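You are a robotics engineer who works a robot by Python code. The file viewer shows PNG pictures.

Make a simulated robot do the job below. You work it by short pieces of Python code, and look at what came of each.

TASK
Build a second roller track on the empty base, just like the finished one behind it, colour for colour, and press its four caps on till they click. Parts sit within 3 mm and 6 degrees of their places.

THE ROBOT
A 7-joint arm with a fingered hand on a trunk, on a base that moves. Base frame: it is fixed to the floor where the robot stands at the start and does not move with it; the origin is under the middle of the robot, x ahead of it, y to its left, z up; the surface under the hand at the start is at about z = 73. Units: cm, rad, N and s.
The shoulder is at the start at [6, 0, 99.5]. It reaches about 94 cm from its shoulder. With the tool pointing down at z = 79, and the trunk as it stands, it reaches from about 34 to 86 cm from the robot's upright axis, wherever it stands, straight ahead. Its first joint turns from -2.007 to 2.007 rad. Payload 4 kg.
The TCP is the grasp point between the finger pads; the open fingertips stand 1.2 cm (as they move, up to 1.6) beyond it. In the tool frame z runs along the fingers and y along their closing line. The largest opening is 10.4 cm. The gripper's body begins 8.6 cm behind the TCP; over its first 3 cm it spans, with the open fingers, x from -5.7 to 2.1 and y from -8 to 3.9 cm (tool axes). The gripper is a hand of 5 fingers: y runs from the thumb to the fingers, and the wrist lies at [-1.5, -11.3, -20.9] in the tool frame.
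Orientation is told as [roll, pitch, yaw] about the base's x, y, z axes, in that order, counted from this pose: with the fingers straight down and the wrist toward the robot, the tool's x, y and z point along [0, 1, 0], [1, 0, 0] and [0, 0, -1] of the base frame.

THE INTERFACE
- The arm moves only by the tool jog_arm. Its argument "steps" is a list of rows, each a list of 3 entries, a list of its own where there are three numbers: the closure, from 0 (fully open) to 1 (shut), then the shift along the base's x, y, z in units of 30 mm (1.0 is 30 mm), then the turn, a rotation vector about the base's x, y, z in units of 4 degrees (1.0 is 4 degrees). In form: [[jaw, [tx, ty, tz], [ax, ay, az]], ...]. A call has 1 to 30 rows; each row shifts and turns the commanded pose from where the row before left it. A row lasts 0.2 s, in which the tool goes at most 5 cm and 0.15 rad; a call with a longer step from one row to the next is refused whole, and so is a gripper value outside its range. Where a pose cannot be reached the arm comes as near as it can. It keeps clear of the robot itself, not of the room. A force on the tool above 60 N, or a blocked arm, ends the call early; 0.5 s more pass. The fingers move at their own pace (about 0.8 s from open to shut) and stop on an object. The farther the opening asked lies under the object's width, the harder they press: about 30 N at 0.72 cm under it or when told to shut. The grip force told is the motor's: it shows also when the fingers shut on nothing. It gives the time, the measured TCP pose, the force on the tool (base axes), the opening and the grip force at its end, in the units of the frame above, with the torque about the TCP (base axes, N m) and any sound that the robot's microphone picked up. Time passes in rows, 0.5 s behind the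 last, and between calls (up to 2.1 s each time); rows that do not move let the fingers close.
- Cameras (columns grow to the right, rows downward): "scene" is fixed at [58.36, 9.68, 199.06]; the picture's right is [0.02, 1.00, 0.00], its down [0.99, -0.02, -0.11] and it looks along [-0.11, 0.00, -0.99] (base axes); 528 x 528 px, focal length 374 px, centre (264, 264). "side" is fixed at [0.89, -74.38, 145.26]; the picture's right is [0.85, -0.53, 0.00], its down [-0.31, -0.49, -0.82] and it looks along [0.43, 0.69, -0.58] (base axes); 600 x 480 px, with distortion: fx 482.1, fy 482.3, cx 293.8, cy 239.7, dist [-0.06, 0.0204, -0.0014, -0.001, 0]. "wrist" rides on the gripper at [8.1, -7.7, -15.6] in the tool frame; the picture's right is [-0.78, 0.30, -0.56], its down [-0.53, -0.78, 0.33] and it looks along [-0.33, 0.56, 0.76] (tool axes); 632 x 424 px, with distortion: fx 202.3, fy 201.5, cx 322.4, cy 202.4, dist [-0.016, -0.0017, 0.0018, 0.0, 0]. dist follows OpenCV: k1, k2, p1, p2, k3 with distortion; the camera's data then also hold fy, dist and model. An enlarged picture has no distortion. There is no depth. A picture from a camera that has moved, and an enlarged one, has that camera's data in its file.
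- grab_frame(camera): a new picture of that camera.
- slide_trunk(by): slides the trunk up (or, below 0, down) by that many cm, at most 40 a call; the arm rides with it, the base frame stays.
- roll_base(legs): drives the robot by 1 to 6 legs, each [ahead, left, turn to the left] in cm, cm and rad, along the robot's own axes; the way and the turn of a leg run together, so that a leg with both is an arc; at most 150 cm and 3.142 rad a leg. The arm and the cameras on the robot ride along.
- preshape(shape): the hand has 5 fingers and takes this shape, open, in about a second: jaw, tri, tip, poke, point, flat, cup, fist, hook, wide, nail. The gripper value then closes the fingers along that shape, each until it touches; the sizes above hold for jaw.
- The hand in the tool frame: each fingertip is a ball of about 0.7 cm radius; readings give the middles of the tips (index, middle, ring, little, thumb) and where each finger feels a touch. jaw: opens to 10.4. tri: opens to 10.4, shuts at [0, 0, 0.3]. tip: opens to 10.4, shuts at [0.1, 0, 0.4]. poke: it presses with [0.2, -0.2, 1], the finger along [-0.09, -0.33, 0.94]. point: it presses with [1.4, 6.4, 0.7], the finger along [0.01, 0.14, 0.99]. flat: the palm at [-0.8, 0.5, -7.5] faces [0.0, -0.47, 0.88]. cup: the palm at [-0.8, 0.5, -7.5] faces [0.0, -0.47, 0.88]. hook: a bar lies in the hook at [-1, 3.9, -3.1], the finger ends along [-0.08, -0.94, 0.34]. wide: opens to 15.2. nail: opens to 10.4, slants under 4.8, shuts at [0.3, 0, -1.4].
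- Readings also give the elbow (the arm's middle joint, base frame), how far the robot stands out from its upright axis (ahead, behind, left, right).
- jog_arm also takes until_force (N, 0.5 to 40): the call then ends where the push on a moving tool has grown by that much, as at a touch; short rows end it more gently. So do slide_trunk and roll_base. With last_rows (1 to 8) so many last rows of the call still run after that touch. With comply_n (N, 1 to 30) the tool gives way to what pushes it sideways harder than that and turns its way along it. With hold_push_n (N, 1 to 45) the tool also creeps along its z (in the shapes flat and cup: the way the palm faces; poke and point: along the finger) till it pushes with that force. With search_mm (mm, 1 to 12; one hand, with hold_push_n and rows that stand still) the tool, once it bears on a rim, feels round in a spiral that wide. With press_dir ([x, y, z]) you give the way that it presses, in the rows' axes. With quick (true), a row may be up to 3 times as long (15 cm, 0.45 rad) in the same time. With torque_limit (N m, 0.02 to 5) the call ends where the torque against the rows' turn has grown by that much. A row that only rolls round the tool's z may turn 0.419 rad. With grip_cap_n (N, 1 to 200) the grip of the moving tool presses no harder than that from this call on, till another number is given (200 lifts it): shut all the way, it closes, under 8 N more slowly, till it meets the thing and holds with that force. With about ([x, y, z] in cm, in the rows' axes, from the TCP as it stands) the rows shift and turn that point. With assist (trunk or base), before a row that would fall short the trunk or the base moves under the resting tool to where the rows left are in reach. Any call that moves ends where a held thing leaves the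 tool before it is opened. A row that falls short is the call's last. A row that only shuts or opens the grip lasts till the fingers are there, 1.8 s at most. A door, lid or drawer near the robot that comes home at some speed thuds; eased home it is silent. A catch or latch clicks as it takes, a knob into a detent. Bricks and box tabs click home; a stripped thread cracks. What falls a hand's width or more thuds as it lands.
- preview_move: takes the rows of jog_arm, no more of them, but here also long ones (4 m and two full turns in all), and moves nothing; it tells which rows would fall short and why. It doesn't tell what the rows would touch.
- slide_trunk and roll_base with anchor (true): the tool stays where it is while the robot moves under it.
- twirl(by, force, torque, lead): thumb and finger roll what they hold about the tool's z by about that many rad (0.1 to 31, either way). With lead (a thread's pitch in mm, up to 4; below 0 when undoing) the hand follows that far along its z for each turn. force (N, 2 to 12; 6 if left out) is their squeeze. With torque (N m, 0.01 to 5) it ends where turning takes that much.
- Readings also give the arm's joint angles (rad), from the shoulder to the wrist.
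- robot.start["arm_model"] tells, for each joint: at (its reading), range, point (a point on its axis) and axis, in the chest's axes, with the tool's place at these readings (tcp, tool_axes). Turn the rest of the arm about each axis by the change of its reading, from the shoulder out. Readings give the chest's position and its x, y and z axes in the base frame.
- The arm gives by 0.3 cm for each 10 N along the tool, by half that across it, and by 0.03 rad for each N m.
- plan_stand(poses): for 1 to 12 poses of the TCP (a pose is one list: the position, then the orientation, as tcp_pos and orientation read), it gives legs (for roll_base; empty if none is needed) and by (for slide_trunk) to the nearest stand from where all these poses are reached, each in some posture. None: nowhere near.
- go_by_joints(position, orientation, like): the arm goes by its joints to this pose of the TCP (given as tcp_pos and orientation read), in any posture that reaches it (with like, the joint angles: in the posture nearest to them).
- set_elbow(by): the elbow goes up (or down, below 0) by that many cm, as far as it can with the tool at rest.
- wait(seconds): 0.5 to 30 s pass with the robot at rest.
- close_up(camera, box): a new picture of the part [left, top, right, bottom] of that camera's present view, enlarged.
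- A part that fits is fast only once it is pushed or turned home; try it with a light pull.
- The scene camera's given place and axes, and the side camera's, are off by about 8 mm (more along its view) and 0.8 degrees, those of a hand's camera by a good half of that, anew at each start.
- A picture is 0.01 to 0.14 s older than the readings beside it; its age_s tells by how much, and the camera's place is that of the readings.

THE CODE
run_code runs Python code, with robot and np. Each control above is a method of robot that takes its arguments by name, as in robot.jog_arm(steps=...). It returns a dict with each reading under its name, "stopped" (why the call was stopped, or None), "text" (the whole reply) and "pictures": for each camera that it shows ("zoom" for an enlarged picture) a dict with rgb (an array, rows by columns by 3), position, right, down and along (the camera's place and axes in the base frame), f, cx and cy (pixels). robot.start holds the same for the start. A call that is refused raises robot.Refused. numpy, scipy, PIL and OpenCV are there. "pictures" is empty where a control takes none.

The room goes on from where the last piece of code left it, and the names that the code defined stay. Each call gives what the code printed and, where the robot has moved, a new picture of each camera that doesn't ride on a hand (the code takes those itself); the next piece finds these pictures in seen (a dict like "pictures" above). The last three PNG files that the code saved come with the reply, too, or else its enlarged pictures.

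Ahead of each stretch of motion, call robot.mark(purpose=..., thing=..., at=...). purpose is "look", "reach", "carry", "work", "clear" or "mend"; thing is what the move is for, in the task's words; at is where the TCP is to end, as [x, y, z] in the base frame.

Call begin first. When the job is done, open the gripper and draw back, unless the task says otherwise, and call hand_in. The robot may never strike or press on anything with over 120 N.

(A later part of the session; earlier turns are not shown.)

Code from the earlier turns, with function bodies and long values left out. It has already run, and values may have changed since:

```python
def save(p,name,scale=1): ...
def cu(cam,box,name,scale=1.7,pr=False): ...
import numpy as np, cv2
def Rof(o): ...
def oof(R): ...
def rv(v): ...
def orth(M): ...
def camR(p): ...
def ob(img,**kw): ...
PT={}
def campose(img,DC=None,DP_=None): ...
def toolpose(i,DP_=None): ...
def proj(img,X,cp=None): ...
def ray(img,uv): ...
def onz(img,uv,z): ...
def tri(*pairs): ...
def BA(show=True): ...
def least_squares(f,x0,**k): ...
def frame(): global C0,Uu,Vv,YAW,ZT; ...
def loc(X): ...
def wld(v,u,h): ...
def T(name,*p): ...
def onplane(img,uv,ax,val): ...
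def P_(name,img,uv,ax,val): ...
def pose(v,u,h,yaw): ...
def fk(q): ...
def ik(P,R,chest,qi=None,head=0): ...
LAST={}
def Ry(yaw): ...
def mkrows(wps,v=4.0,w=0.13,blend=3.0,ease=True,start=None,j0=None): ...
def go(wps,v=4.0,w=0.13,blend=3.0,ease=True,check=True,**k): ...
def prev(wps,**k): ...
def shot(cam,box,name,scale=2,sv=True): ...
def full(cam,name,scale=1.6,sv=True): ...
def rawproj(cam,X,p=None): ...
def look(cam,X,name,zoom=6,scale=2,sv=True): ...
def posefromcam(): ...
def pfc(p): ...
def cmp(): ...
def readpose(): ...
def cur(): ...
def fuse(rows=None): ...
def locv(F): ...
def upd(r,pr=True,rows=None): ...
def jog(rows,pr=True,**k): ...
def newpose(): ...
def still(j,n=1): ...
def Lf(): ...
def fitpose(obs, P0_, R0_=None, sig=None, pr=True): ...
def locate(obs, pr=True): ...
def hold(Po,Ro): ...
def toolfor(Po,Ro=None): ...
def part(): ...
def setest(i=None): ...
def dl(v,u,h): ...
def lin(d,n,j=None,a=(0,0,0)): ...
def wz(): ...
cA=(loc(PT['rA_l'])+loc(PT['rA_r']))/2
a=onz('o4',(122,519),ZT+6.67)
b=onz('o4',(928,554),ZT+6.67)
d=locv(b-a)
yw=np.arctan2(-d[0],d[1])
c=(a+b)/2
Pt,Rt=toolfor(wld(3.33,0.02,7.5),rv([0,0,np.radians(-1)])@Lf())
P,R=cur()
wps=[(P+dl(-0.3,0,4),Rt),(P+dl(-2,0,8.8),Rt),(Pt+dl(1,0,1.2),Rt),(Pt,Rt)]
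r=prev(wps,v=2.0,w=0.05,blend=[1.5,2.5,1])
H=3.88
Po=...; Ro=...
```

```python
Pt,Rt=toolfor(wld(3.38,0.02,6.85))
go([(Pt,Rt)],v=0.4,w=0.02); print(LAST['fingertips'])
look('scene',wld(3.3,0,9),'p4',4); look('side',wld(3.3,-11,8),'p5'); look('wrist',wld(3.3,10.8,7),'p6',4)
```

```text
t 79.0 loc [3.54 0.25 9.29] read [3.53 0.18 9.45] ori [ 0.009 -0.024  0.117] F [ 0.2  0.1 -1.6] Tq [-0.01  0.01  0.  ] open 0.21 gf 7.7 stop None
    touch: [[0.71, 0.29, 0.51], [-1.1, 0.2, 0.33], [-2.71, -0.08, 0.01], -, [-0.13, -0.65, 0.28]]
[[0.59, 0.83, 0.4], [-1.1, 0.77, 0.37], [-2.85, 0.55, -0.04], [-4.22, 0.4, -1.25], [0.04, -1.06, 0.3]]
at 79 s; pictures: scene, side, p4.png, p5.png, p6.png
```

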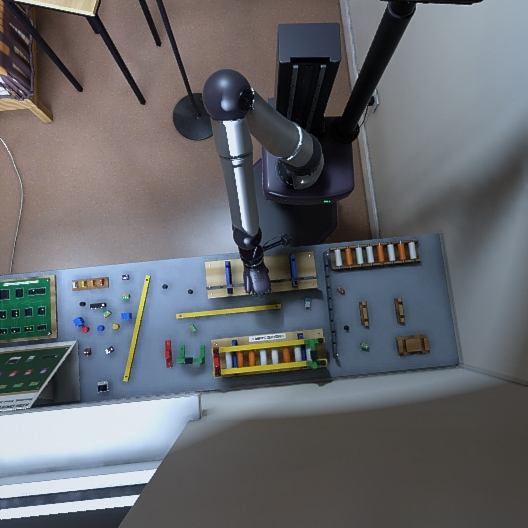

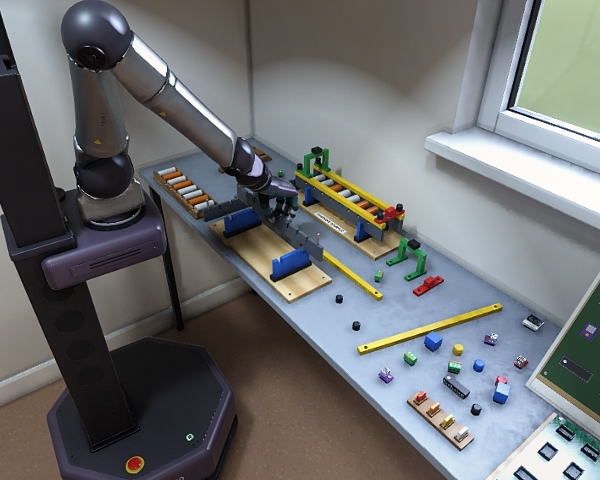

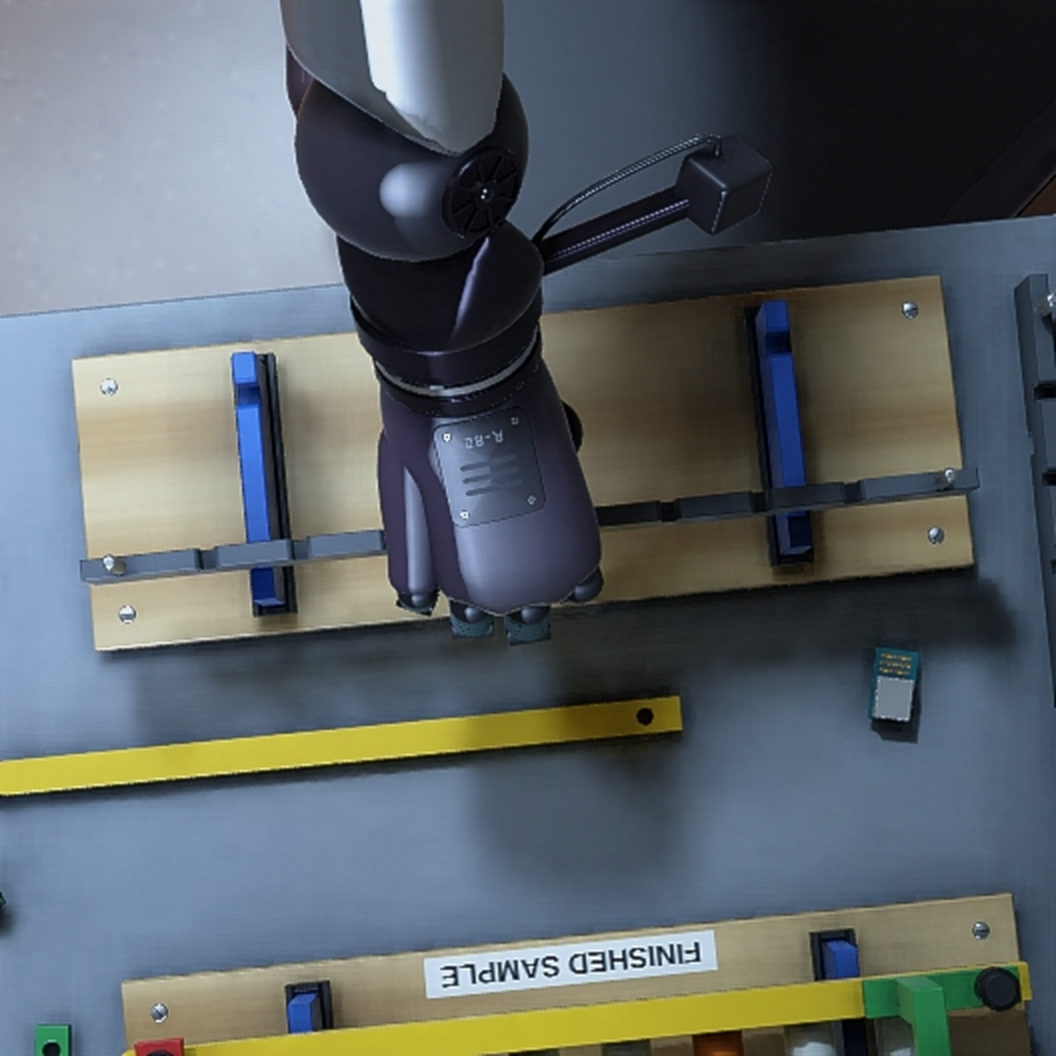

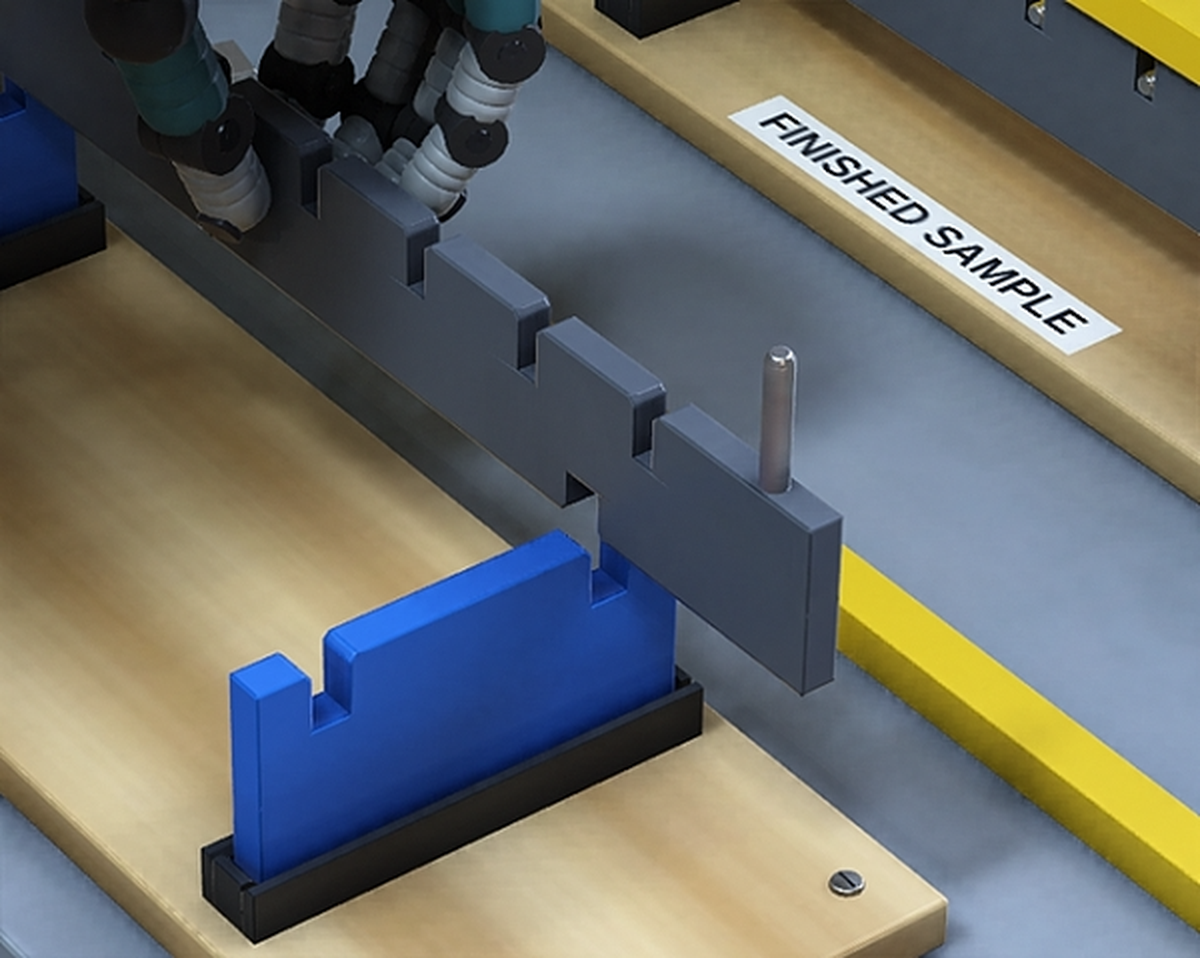

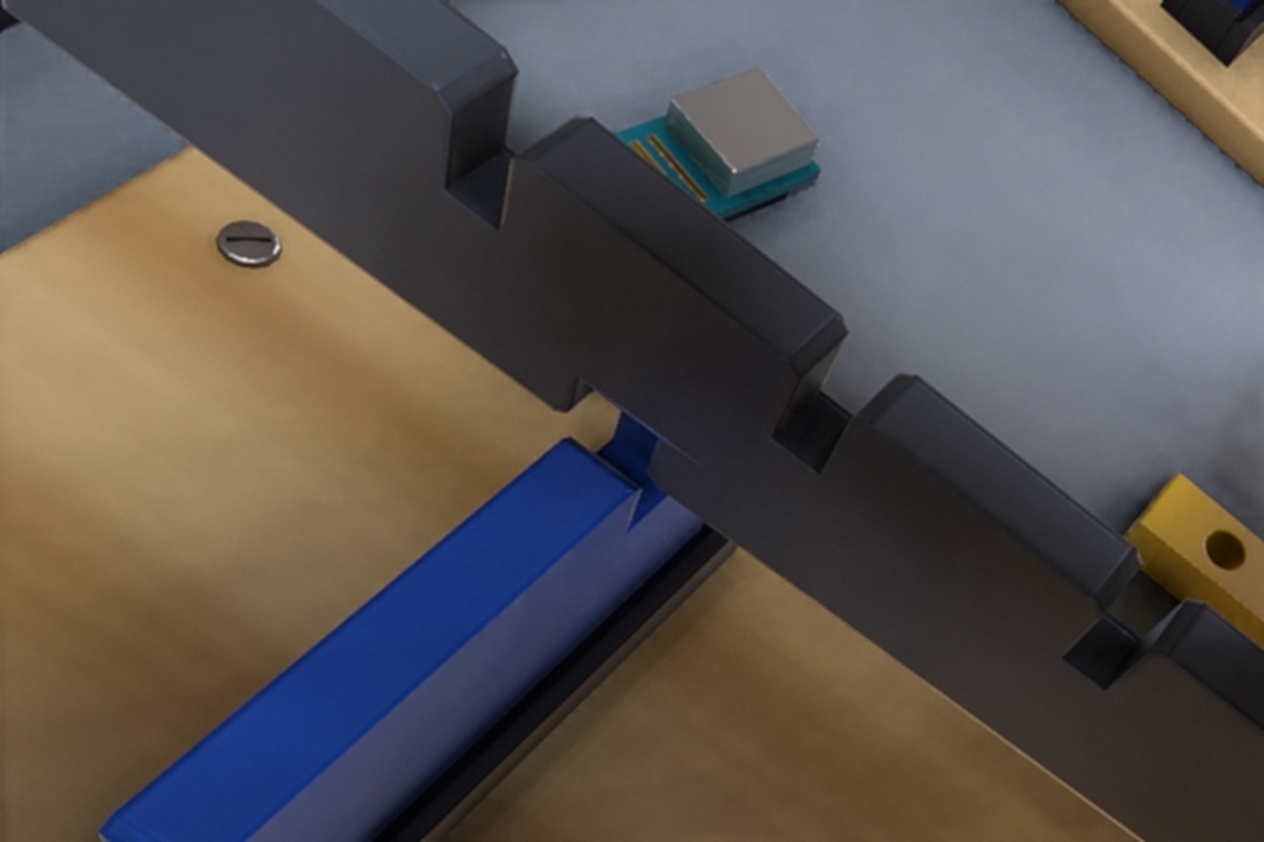

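```python
locate([('p4','T1',(446,437)),('p4','T2',(514,421)),('p4','T3',(464,514)),('p4','T4',(531,499)),('p6','b_fl',(249,243)),('p6','yA_l',(1225,550))])
Po,Ro=fitpose([('p4',(0,-16,6.67),(109,563)),('p4',(0,16,6.67),(949,476)),('p5',(0,-16,6.67),(781,352)),('p5',(-.4,-17.5,H),(809,532)),('p5',(.4,-17.5,H),(842,517)),('p5',(-.4,-17.5,0),(802,695)),('p5',(.4,-17.5,0),(834,680)),
 ('p6',(-.4,12.9,2.55),(445,188)),('p6',(-.4,12.3,2.55),(499,229)),('p6',(-.4,9.3,2.55),(773,433)),('p6',(-.4,8.7,2.55),(820,472)),('p6',(-.4,5.7,2.55),(1062,657)),('p6',(-.4,5.1,2.55),(1105,688))],wld(3.3,0,6.8))
hold(Po,Ro)
for m in [(0,-10.8,0.95),(0,10.8,0.95)]: print(loc(Po+Ro@m).round(2))
```

```text
hand [3.51 0.29 9.21] moved [-0.03  0.04 -0.08] [-0.0011  0.0009  0.0009] res [-1. -1. -0. -1. -1. -0. -1.  0. -1.  1.  0.  0.]
part at [3.33 0.04 6.81] tilt deg (about v,u,z) [-0.2   0.51  0.38] sd [0.03 0.01 0.04] [0.12 0.5  0.07]
  res [ 0. -1.  1. -1. -1.  4.  0. -4.  1. -4. -1.  2.  0.  2. -2. -1.  2.  1. -2.  1.  2.  1. -1. -3.  2.  0.]
in tool [-0.24 -0.26  2.39]
[  3.41 -10.76   7.8 ]
[ 3.26 10.84  7.73]
at 79 s; pictures: none, as the robot has not moved
```

```python
Pa,Ra=toolfor(wld(3.38,0.02,6.0)); Pb=Pa+[0,0,-1.9]
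rows=mkrows([(Pa,Ra)],v=0.3,w=0.015,ease=False)+mkrows([(Pb,Ra)],v=0.22,ease=False,start=(Pa,Ra))
jog(rows,until_force=5); print(len(rows),loc(part()[0]),LAST['fingertips'])
look('scene',wld(3.3,0,9),'p7',4); look('side',wld(3.3,-11,8),'p8'); look('wrist',wld(3.3,10.8,7),'p9',4)
```

```text
t 81.8 loc [3.51 0.22 6.59] read [3.47 0.12 6.79] ori [ 0.013 -0.032  0.112] F [-1.   0.4  1.7] Tq [-0.05  0.    0.01] open 0.25 gf 8.0 stop None
    touch: [[0.6, 0.36, 0.43], [-0.95, 0.13, 0.26], [-2.65, -0.11, 0.08], -, [-0.11, -0.6, 0.26]]
12 [ 3.35262937 -0.01082369  4.18385435] [[0.59, 0.83, 0.4], [-1.1, 0.77, 0.37], [-2.63, 0.46, 0.01], [-4.22, 0.4, -1.25], [0.04, -1.06, 0.3]]
at 82 s; pictures: scene, side, p7.png, p8.png, p9.png
```

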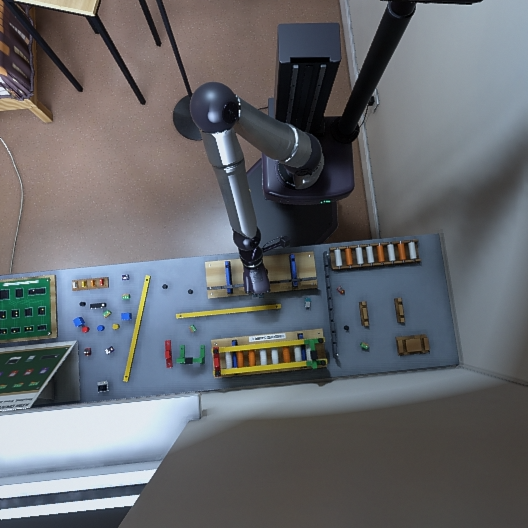

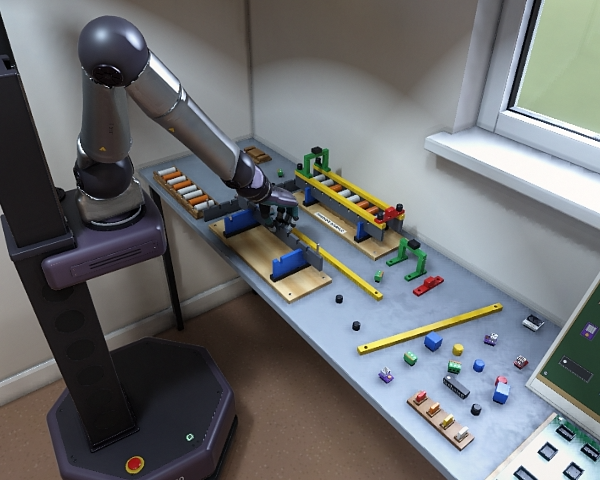

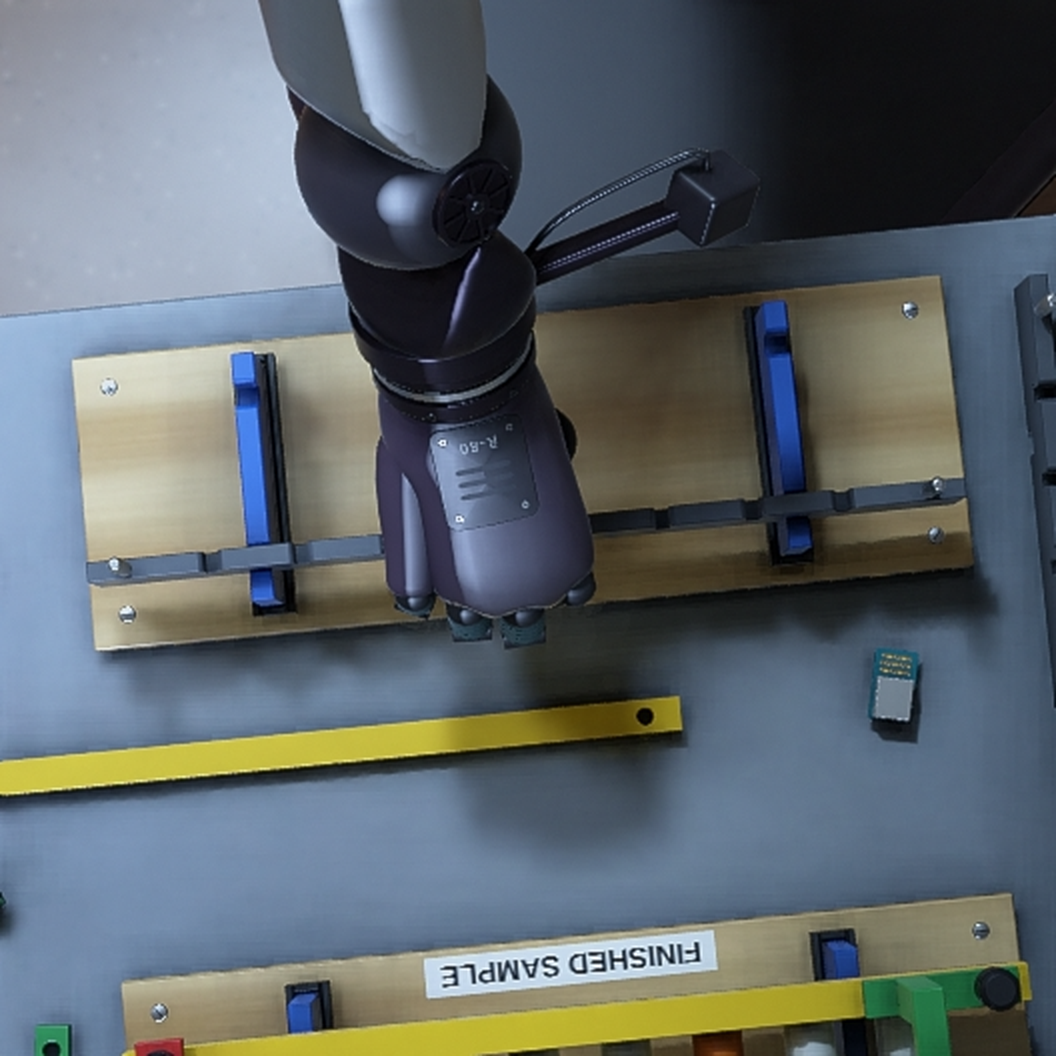

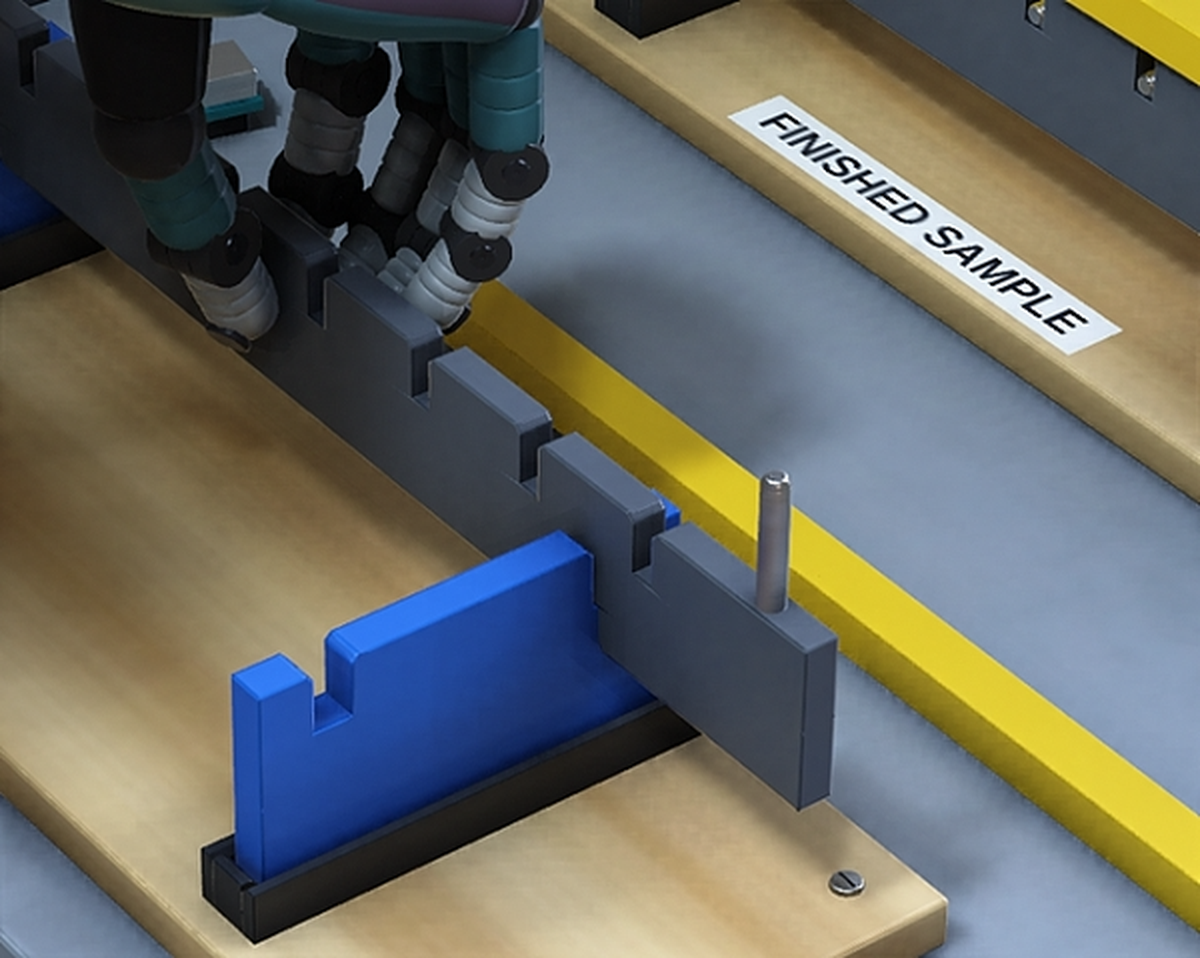

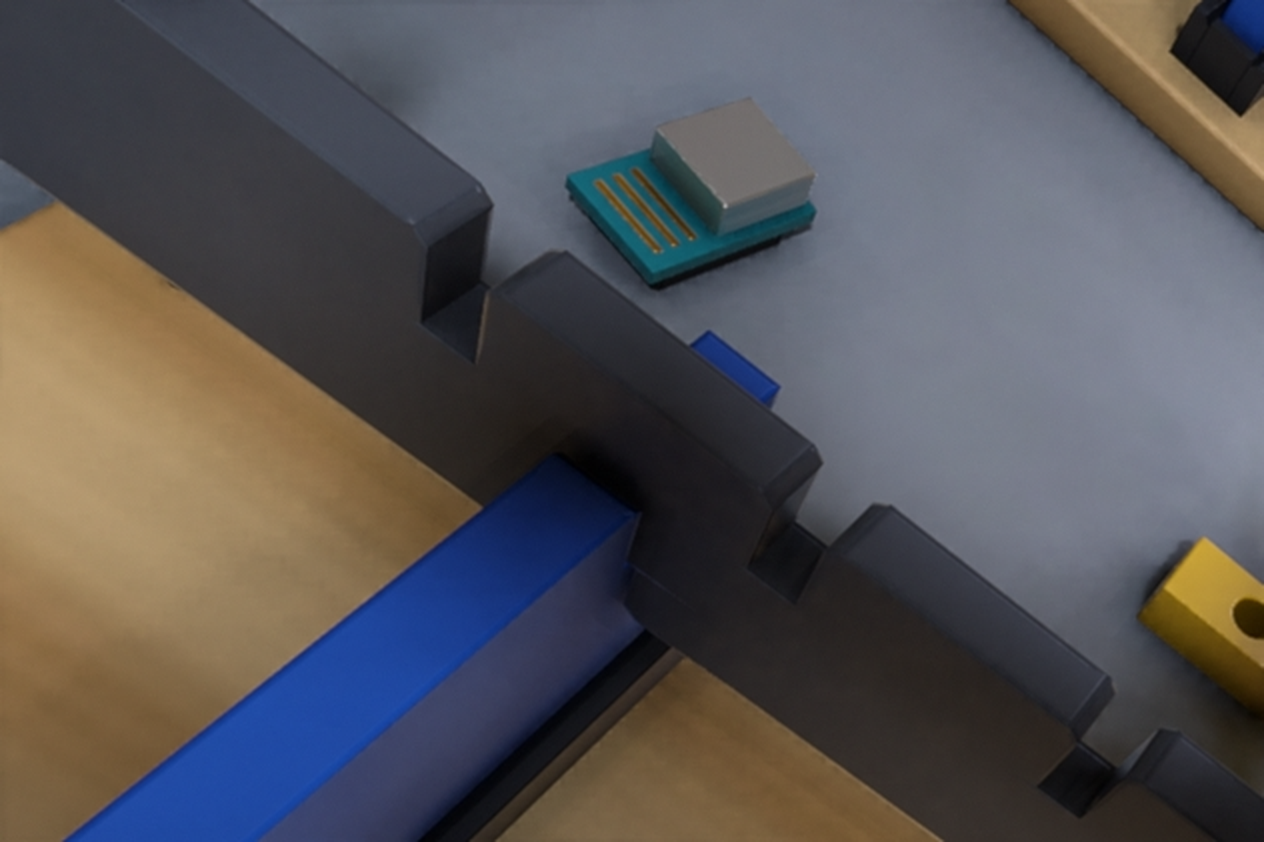

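```python
a,b=loc(PT['rB_n']),loc(PT['rB_f']); cB=(a+b)/2; yB=np.arctan2(b[1]-a[1],b[0]-a[0]); print(a,b,cB,np.degrees(yB))
yh=YAW-np.pi/2+yB+np.radians(6.5)
Rg=Ry(yh); g=wld(cB[0],cB[1],2.45)+Rg@[0.05,0.15,0]
P,R=cur()
wps=[(P+[0,0,0.01],None,0.75),(P+[0,0,6.5],None,0.75),(wld(cB[0]-1,cB[1]-1,14),Rg,0.75),(g+[0,0,4.5],Rg,0.75),(g,Rg,0.75)]
r=prev(wps,blend=[0,2,3,1.5])
```

```text
[-3.91218016 22.03975741  6.66346124] [28.06127572 21.44034811  6.67183463] [12.07454778 21.74005276  6.66764793] -1.0740034040995166
20 rows
every row is in reach
fingertips at the last pose, as now bent (base frame): [[57.5, 31.8, 75.1], [55.8, 31.6, 75.1], [54.2, 31.6, 75.5], [52.7, 31.4, 76.7], [56.6, 33.6, 75.2]]
at 82 s; pictures: scene, side
```

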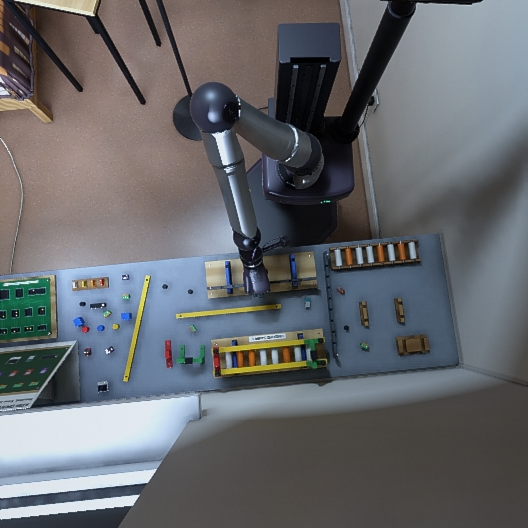

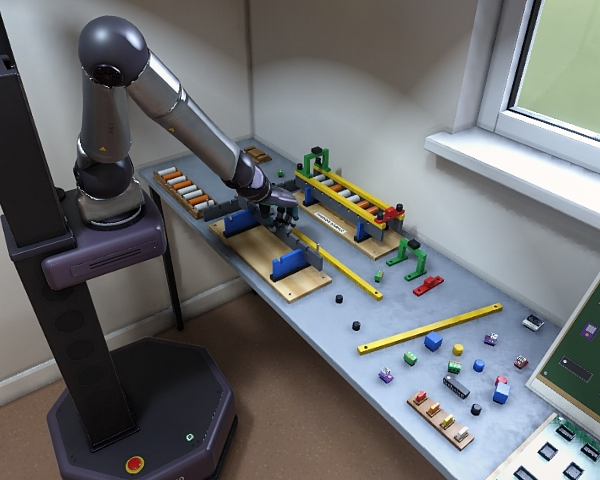

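```python
robot.mark(purpose='clear',thing='first grey rail',at=(P+[0,0,6.5]).tolist())
jog(still(0.75,1)+mkrows([(P+[0,0,4.5],None,0.75)],v=2.5,j0=0.75,ease=False))
robot.mark(purpose='reach',thing='second grey rail',at=g.tolist())
P,R=cur()
wps=[(P+[0,0,2.5],None,0.75),(wld(cB[0]-1,cB[1]-1,14),Rg,0.75),(g+[0,0,4.5],Rg,0.75),(g,Rg,0.75)]
go(wps,blend=[2,3,1.5]); print(LAST['fingertips'],LAST['joint angles'])
look('wrist',wld(cB[0]+2,cB[1],3),'q1',2.5); look('side',wld(cB[0],cB[1],5),'q2'); look('scene',wld(cB[0],cB[1],6),'q3',4)
```

```text
t 83.8 loc [ 3.55  0.21 11.07] read [ 3.58  0.15 11.15] ori [ 0.013 -0.033  0.111] F [-0.1  0.8  0.6] Tq [-0.   -0.04  0.03] open 2.54 gf 0.0 stop None
t 90.3 loc [12.22 21.7   2.42] read [12.3  21.7   2.46] ori [ 0.    -0.003 -1.477] F [-0.3 -0.4 -0.3] Tq [ 0.02 -0.02  0.03] open 2.54 gf 0.0 stop None
[[0.55, 1.96, 0.44], [-1.11, 2.02, 0.36], [-2.68, 1.98, -0.03], [-4.27, 2.24, -1.2], [-0.03, -2.11, 0.25]] [-0.361, 0.757, 0.185, 1.782, -0.862, 1.073, 2.531]
at 90 s; pictures: scene, side, q1.png, q2.png, q3.png
```

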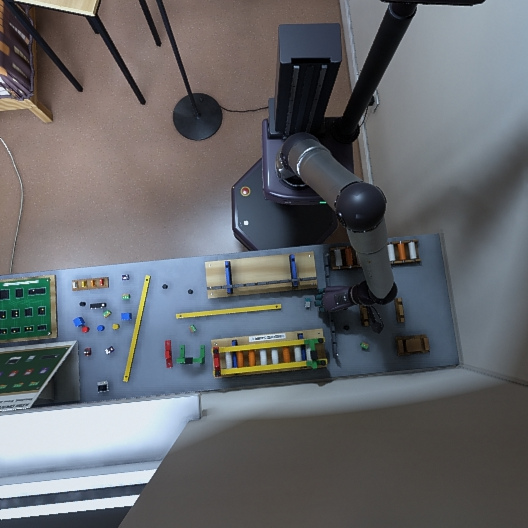

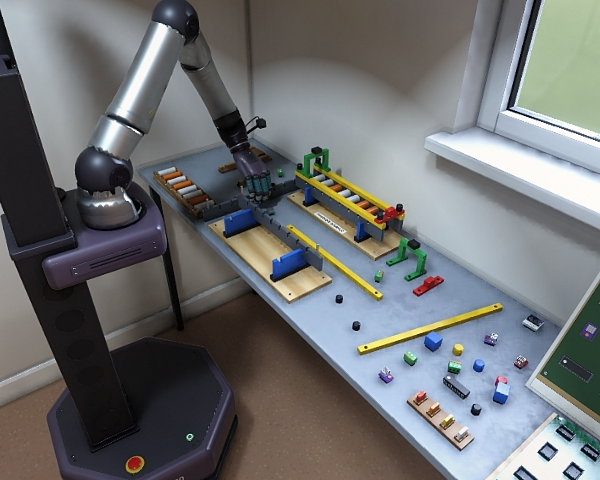

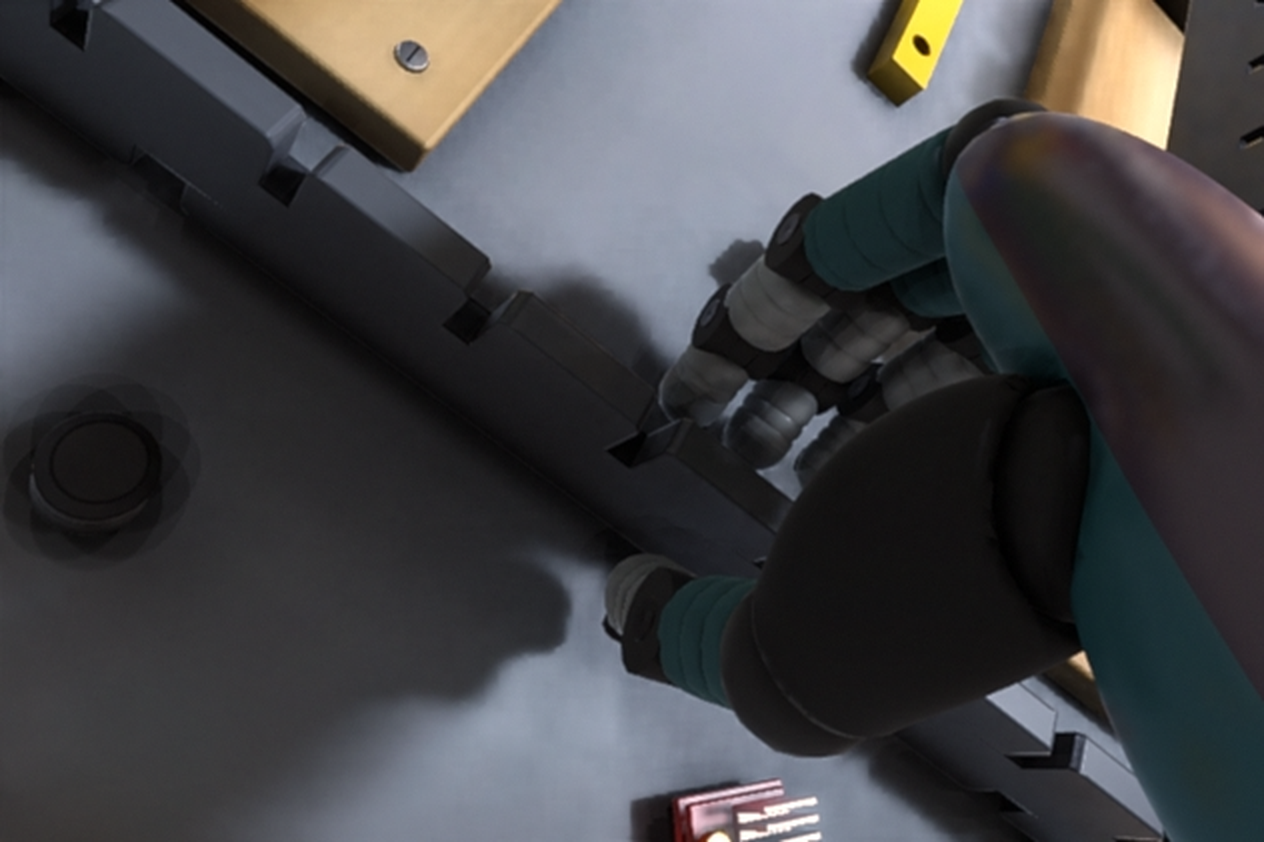

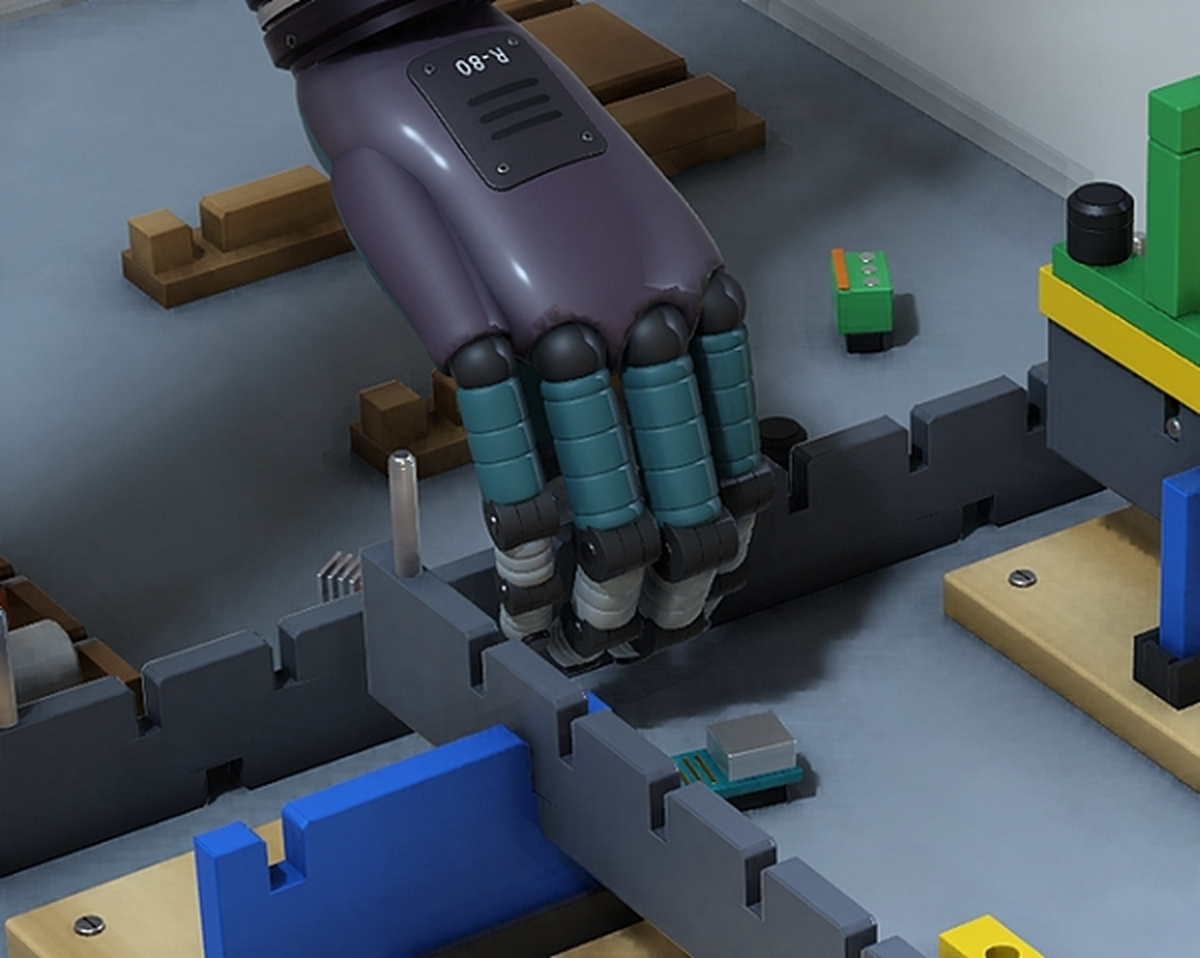

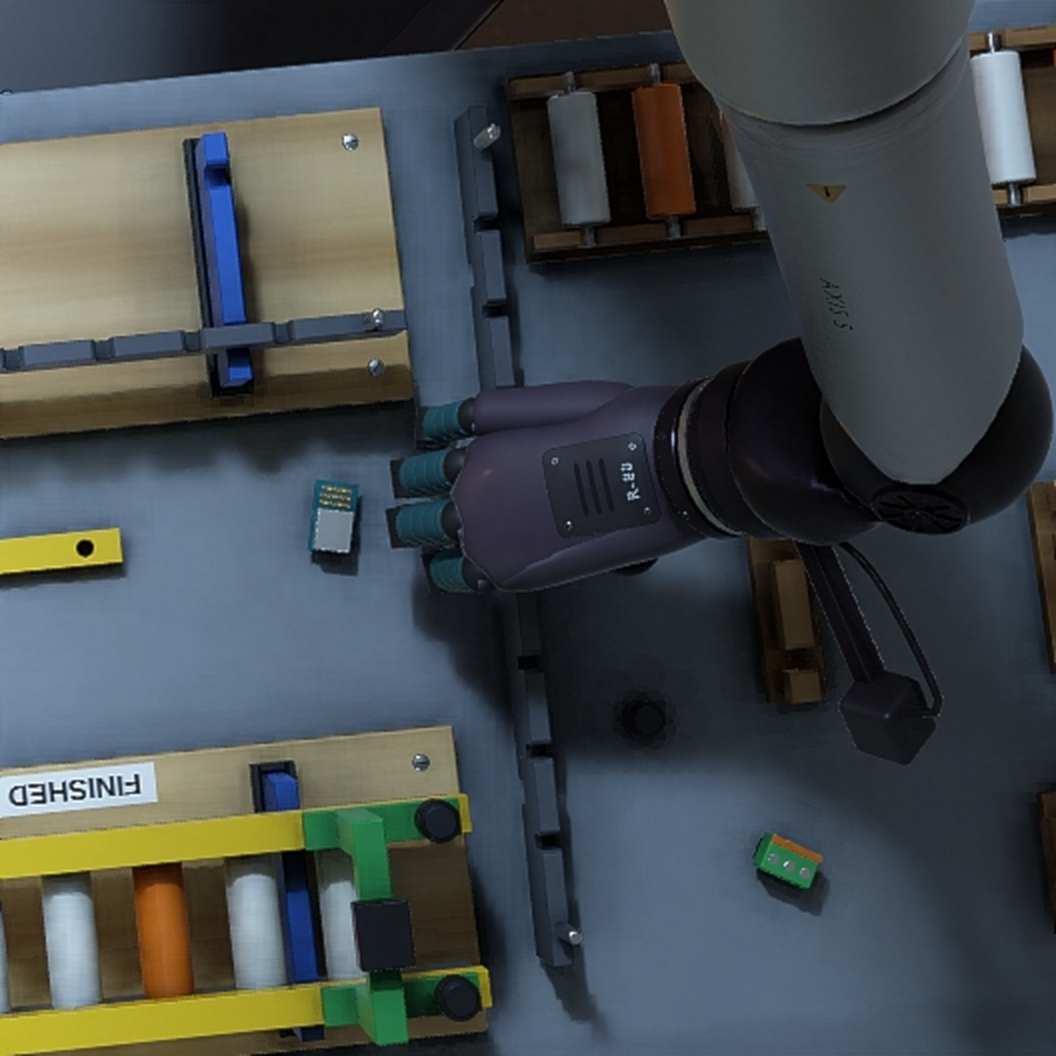

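```python
ob('q1',s_nl=(411,55,2),yA_l=(921,45,2),cap3=(98,461,3))
ob('q2',T1=(429,68),T2=(513,41),T3=(502,168),T4=(587,136))
ob('q3',T1=(632,446),T3=(555,461),T4=(568,525),cap3=(646,717,3))
sd=BA(False); frame(); print(C0,YAW); setest()
print(loc(PT['cap3']))
jog(still(1.0,1),grip_cap_n=8); print(LAST['fingertips'])
look('scene',wld(cB[0],cB[1],6),'q4',4)
```

```text
rms 0.4362893785646776
  out g4 Ft2 [ 7.6 10.7]
scene [ 0.3583 -0.304  -0.2226  0.0115  0.0069  0.0046]
side [ 0.1429 -0.1412 -0.9511 -0.0014  0.007   0.0001]
wrist [ 0.3571  0.4396  0.2212 -0.0032  0.0007 -0.0044]
[46.25775975 10.14462169 72.93573355] 0.07493746563393275
hand [12.21 21.65  2.37] vs est [-0.01 -0.03 -0.05] [-0.0002  0.0019 -0.0017]
[20.36421805 26.49804157  1.41032628]
t 92.1 loc [12.22 21.66  2.39] read [12.3  21.68  2.46] ori [-0.001 -0.003 -1.478] F [-0.1  0.1 -0.4] Tq [-0.02  0.02  0.03] open 0.42 gf 8.6 stop None
    mean force: [0.04, -0.26, 0.3] | touch: [[0.71, 0.55, 0.44], [-1.0, 0.18, 0.4], [-2.73, -0.13, 0.16], -, [0.01, -0.36, 0.28]]
[[0.56, 1.01, 0.44], [-0.95, 0.82, 0.41], [-2.76, 0.47, 0.12], [-4.36, 0.6, -1.18], [0.07, -0.95, 0.27]]
at 92 s; pictures: scene, side, q4.png
```

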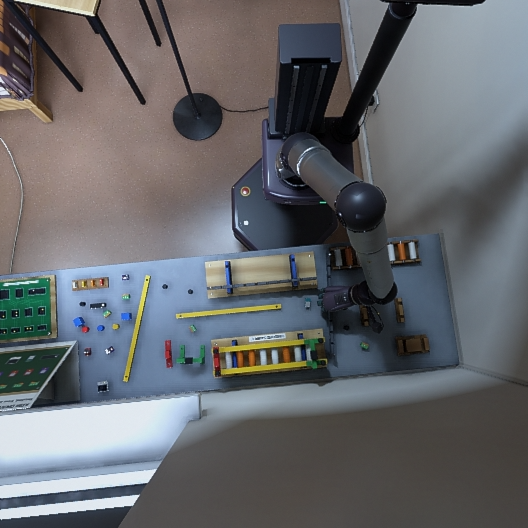

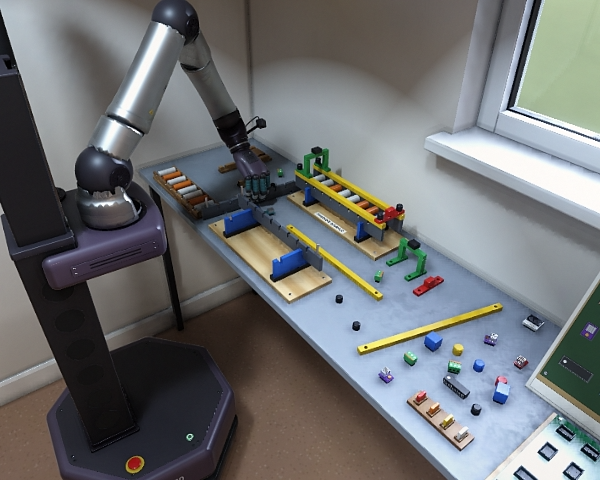

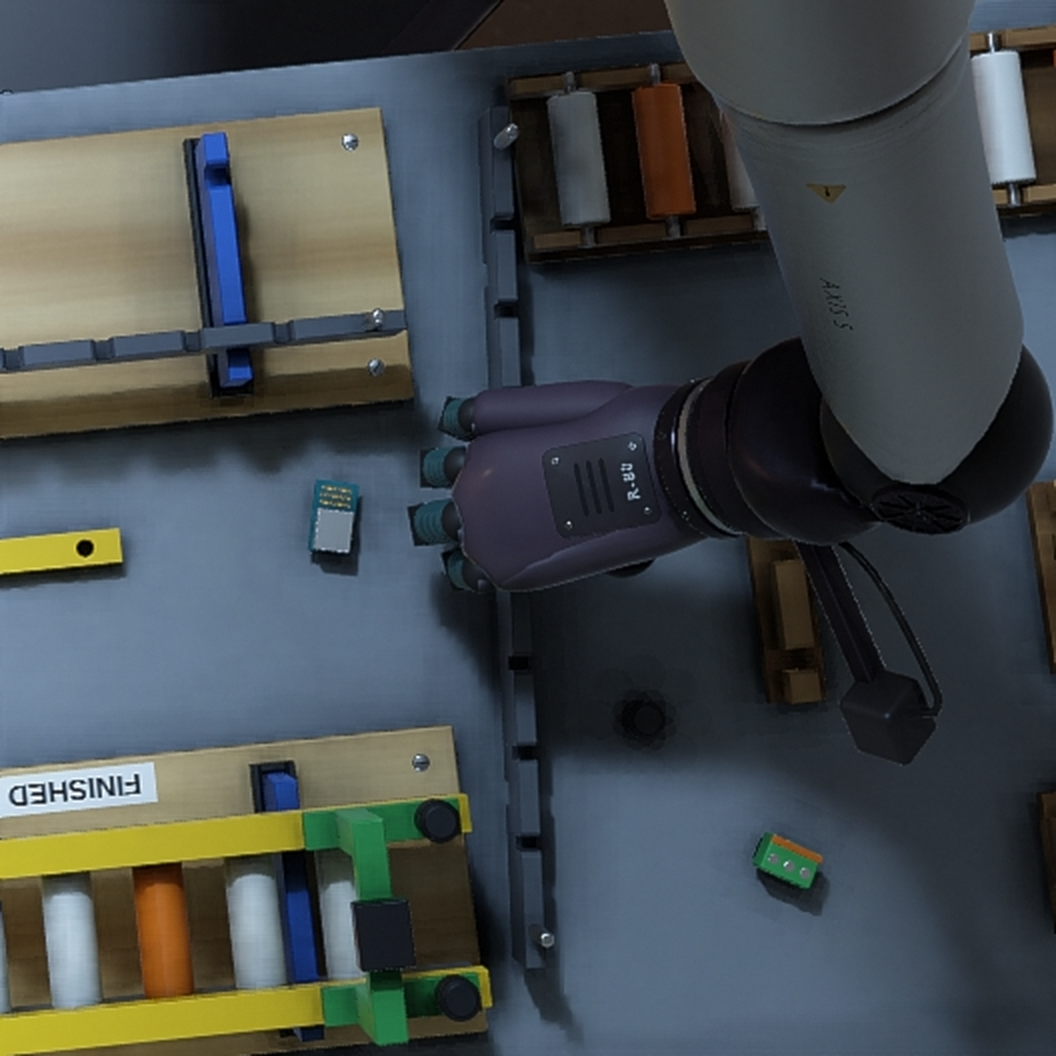

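```python
a=onz('q4',(513,129),ZT+6.67); b=onz('q4',(547,939),ZT+6.67); d=locv(b-a); yw=np.arctan2(-d[0],d[1]); print(loc(a),loc(b),np.degrees(yw))
c=(a+b)/2; c[2]=ZT
hold(c,rv([0,0,yw])@Lf())
Pt,Rt=toolfor(wld(-3.26,0.02,7.3),rv([0,0,np.radians(-1.5)])@Lf())
P,R=cur()
robot.mark(purpose='carry',thing='second grey rail',at=(Pt-[0,0,3.0]).tolist())
wps=[(P+dl(0,0,7),R),(P+dl(-0.5,0,12.8),rv([0,0,0.12])@R),(wld(-3.3,1.0,15.3),Rt),(Pt,Rt)]
kw=dict(v=3.0,w=0.1,blend=[2,2.5,2.0])
r=prev(wps,**kw)
assert 'every row is in reach' in r['text']
go(wps,**kw); print(LAST['fingertips'],LAST['joint angles'])
look('scene',wld(-3.3,0,9),'r1',4); look('side',wld(-3.3,-11,8),'r2'); look('wrist',wld(-3.3,10.8,7),'r3',4)
```

```text
[-3.95237913 22.8550525   6.67      ] [28.06680311 20.36703526  6.67      ] -94.44318077301227
in tool [-0.16  0.03  2.39]
24 rows
every row is in reach
fingertips at the last pose, as now bent (base frame): [[43.7, 10.7, 82.4], [43.8, 9.1, 82.4], [43.9, 7.3, 82.7], [44.4, 5.8, 84.0], [41.8, 9.8, 82.5]]
t 98.8 loc [-3.4   0.01  9.78] read [-3.37 -0.05  9.88] ori [ 0.002 -0.004  0.144] F [ 0.7 -0.7 -1.9] Tq [-0.01 -0.01 -0.02] open 0.3 gf 7.6 stop None
    touch: [[0.67, 0.64, 0.39], [-0.91, 0.09, 0.45], [-2.65, -0.26, 0.0], -, [0.03, -0.4, 0.23]]
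[[0.56, 1.01, 0.44], [-0.95, 0.82, 0.41], [-2.74, 0.4, -0.04], [-4.36, 0.6, -1.18], [0.07, -0.95, 0.27]] [-1.412, -0.312, -2.107, 2.447, 1.065, 0.3, -1.974]
at 99 s; pictures: scene, side, r1.png, r2.png, r3.png
```

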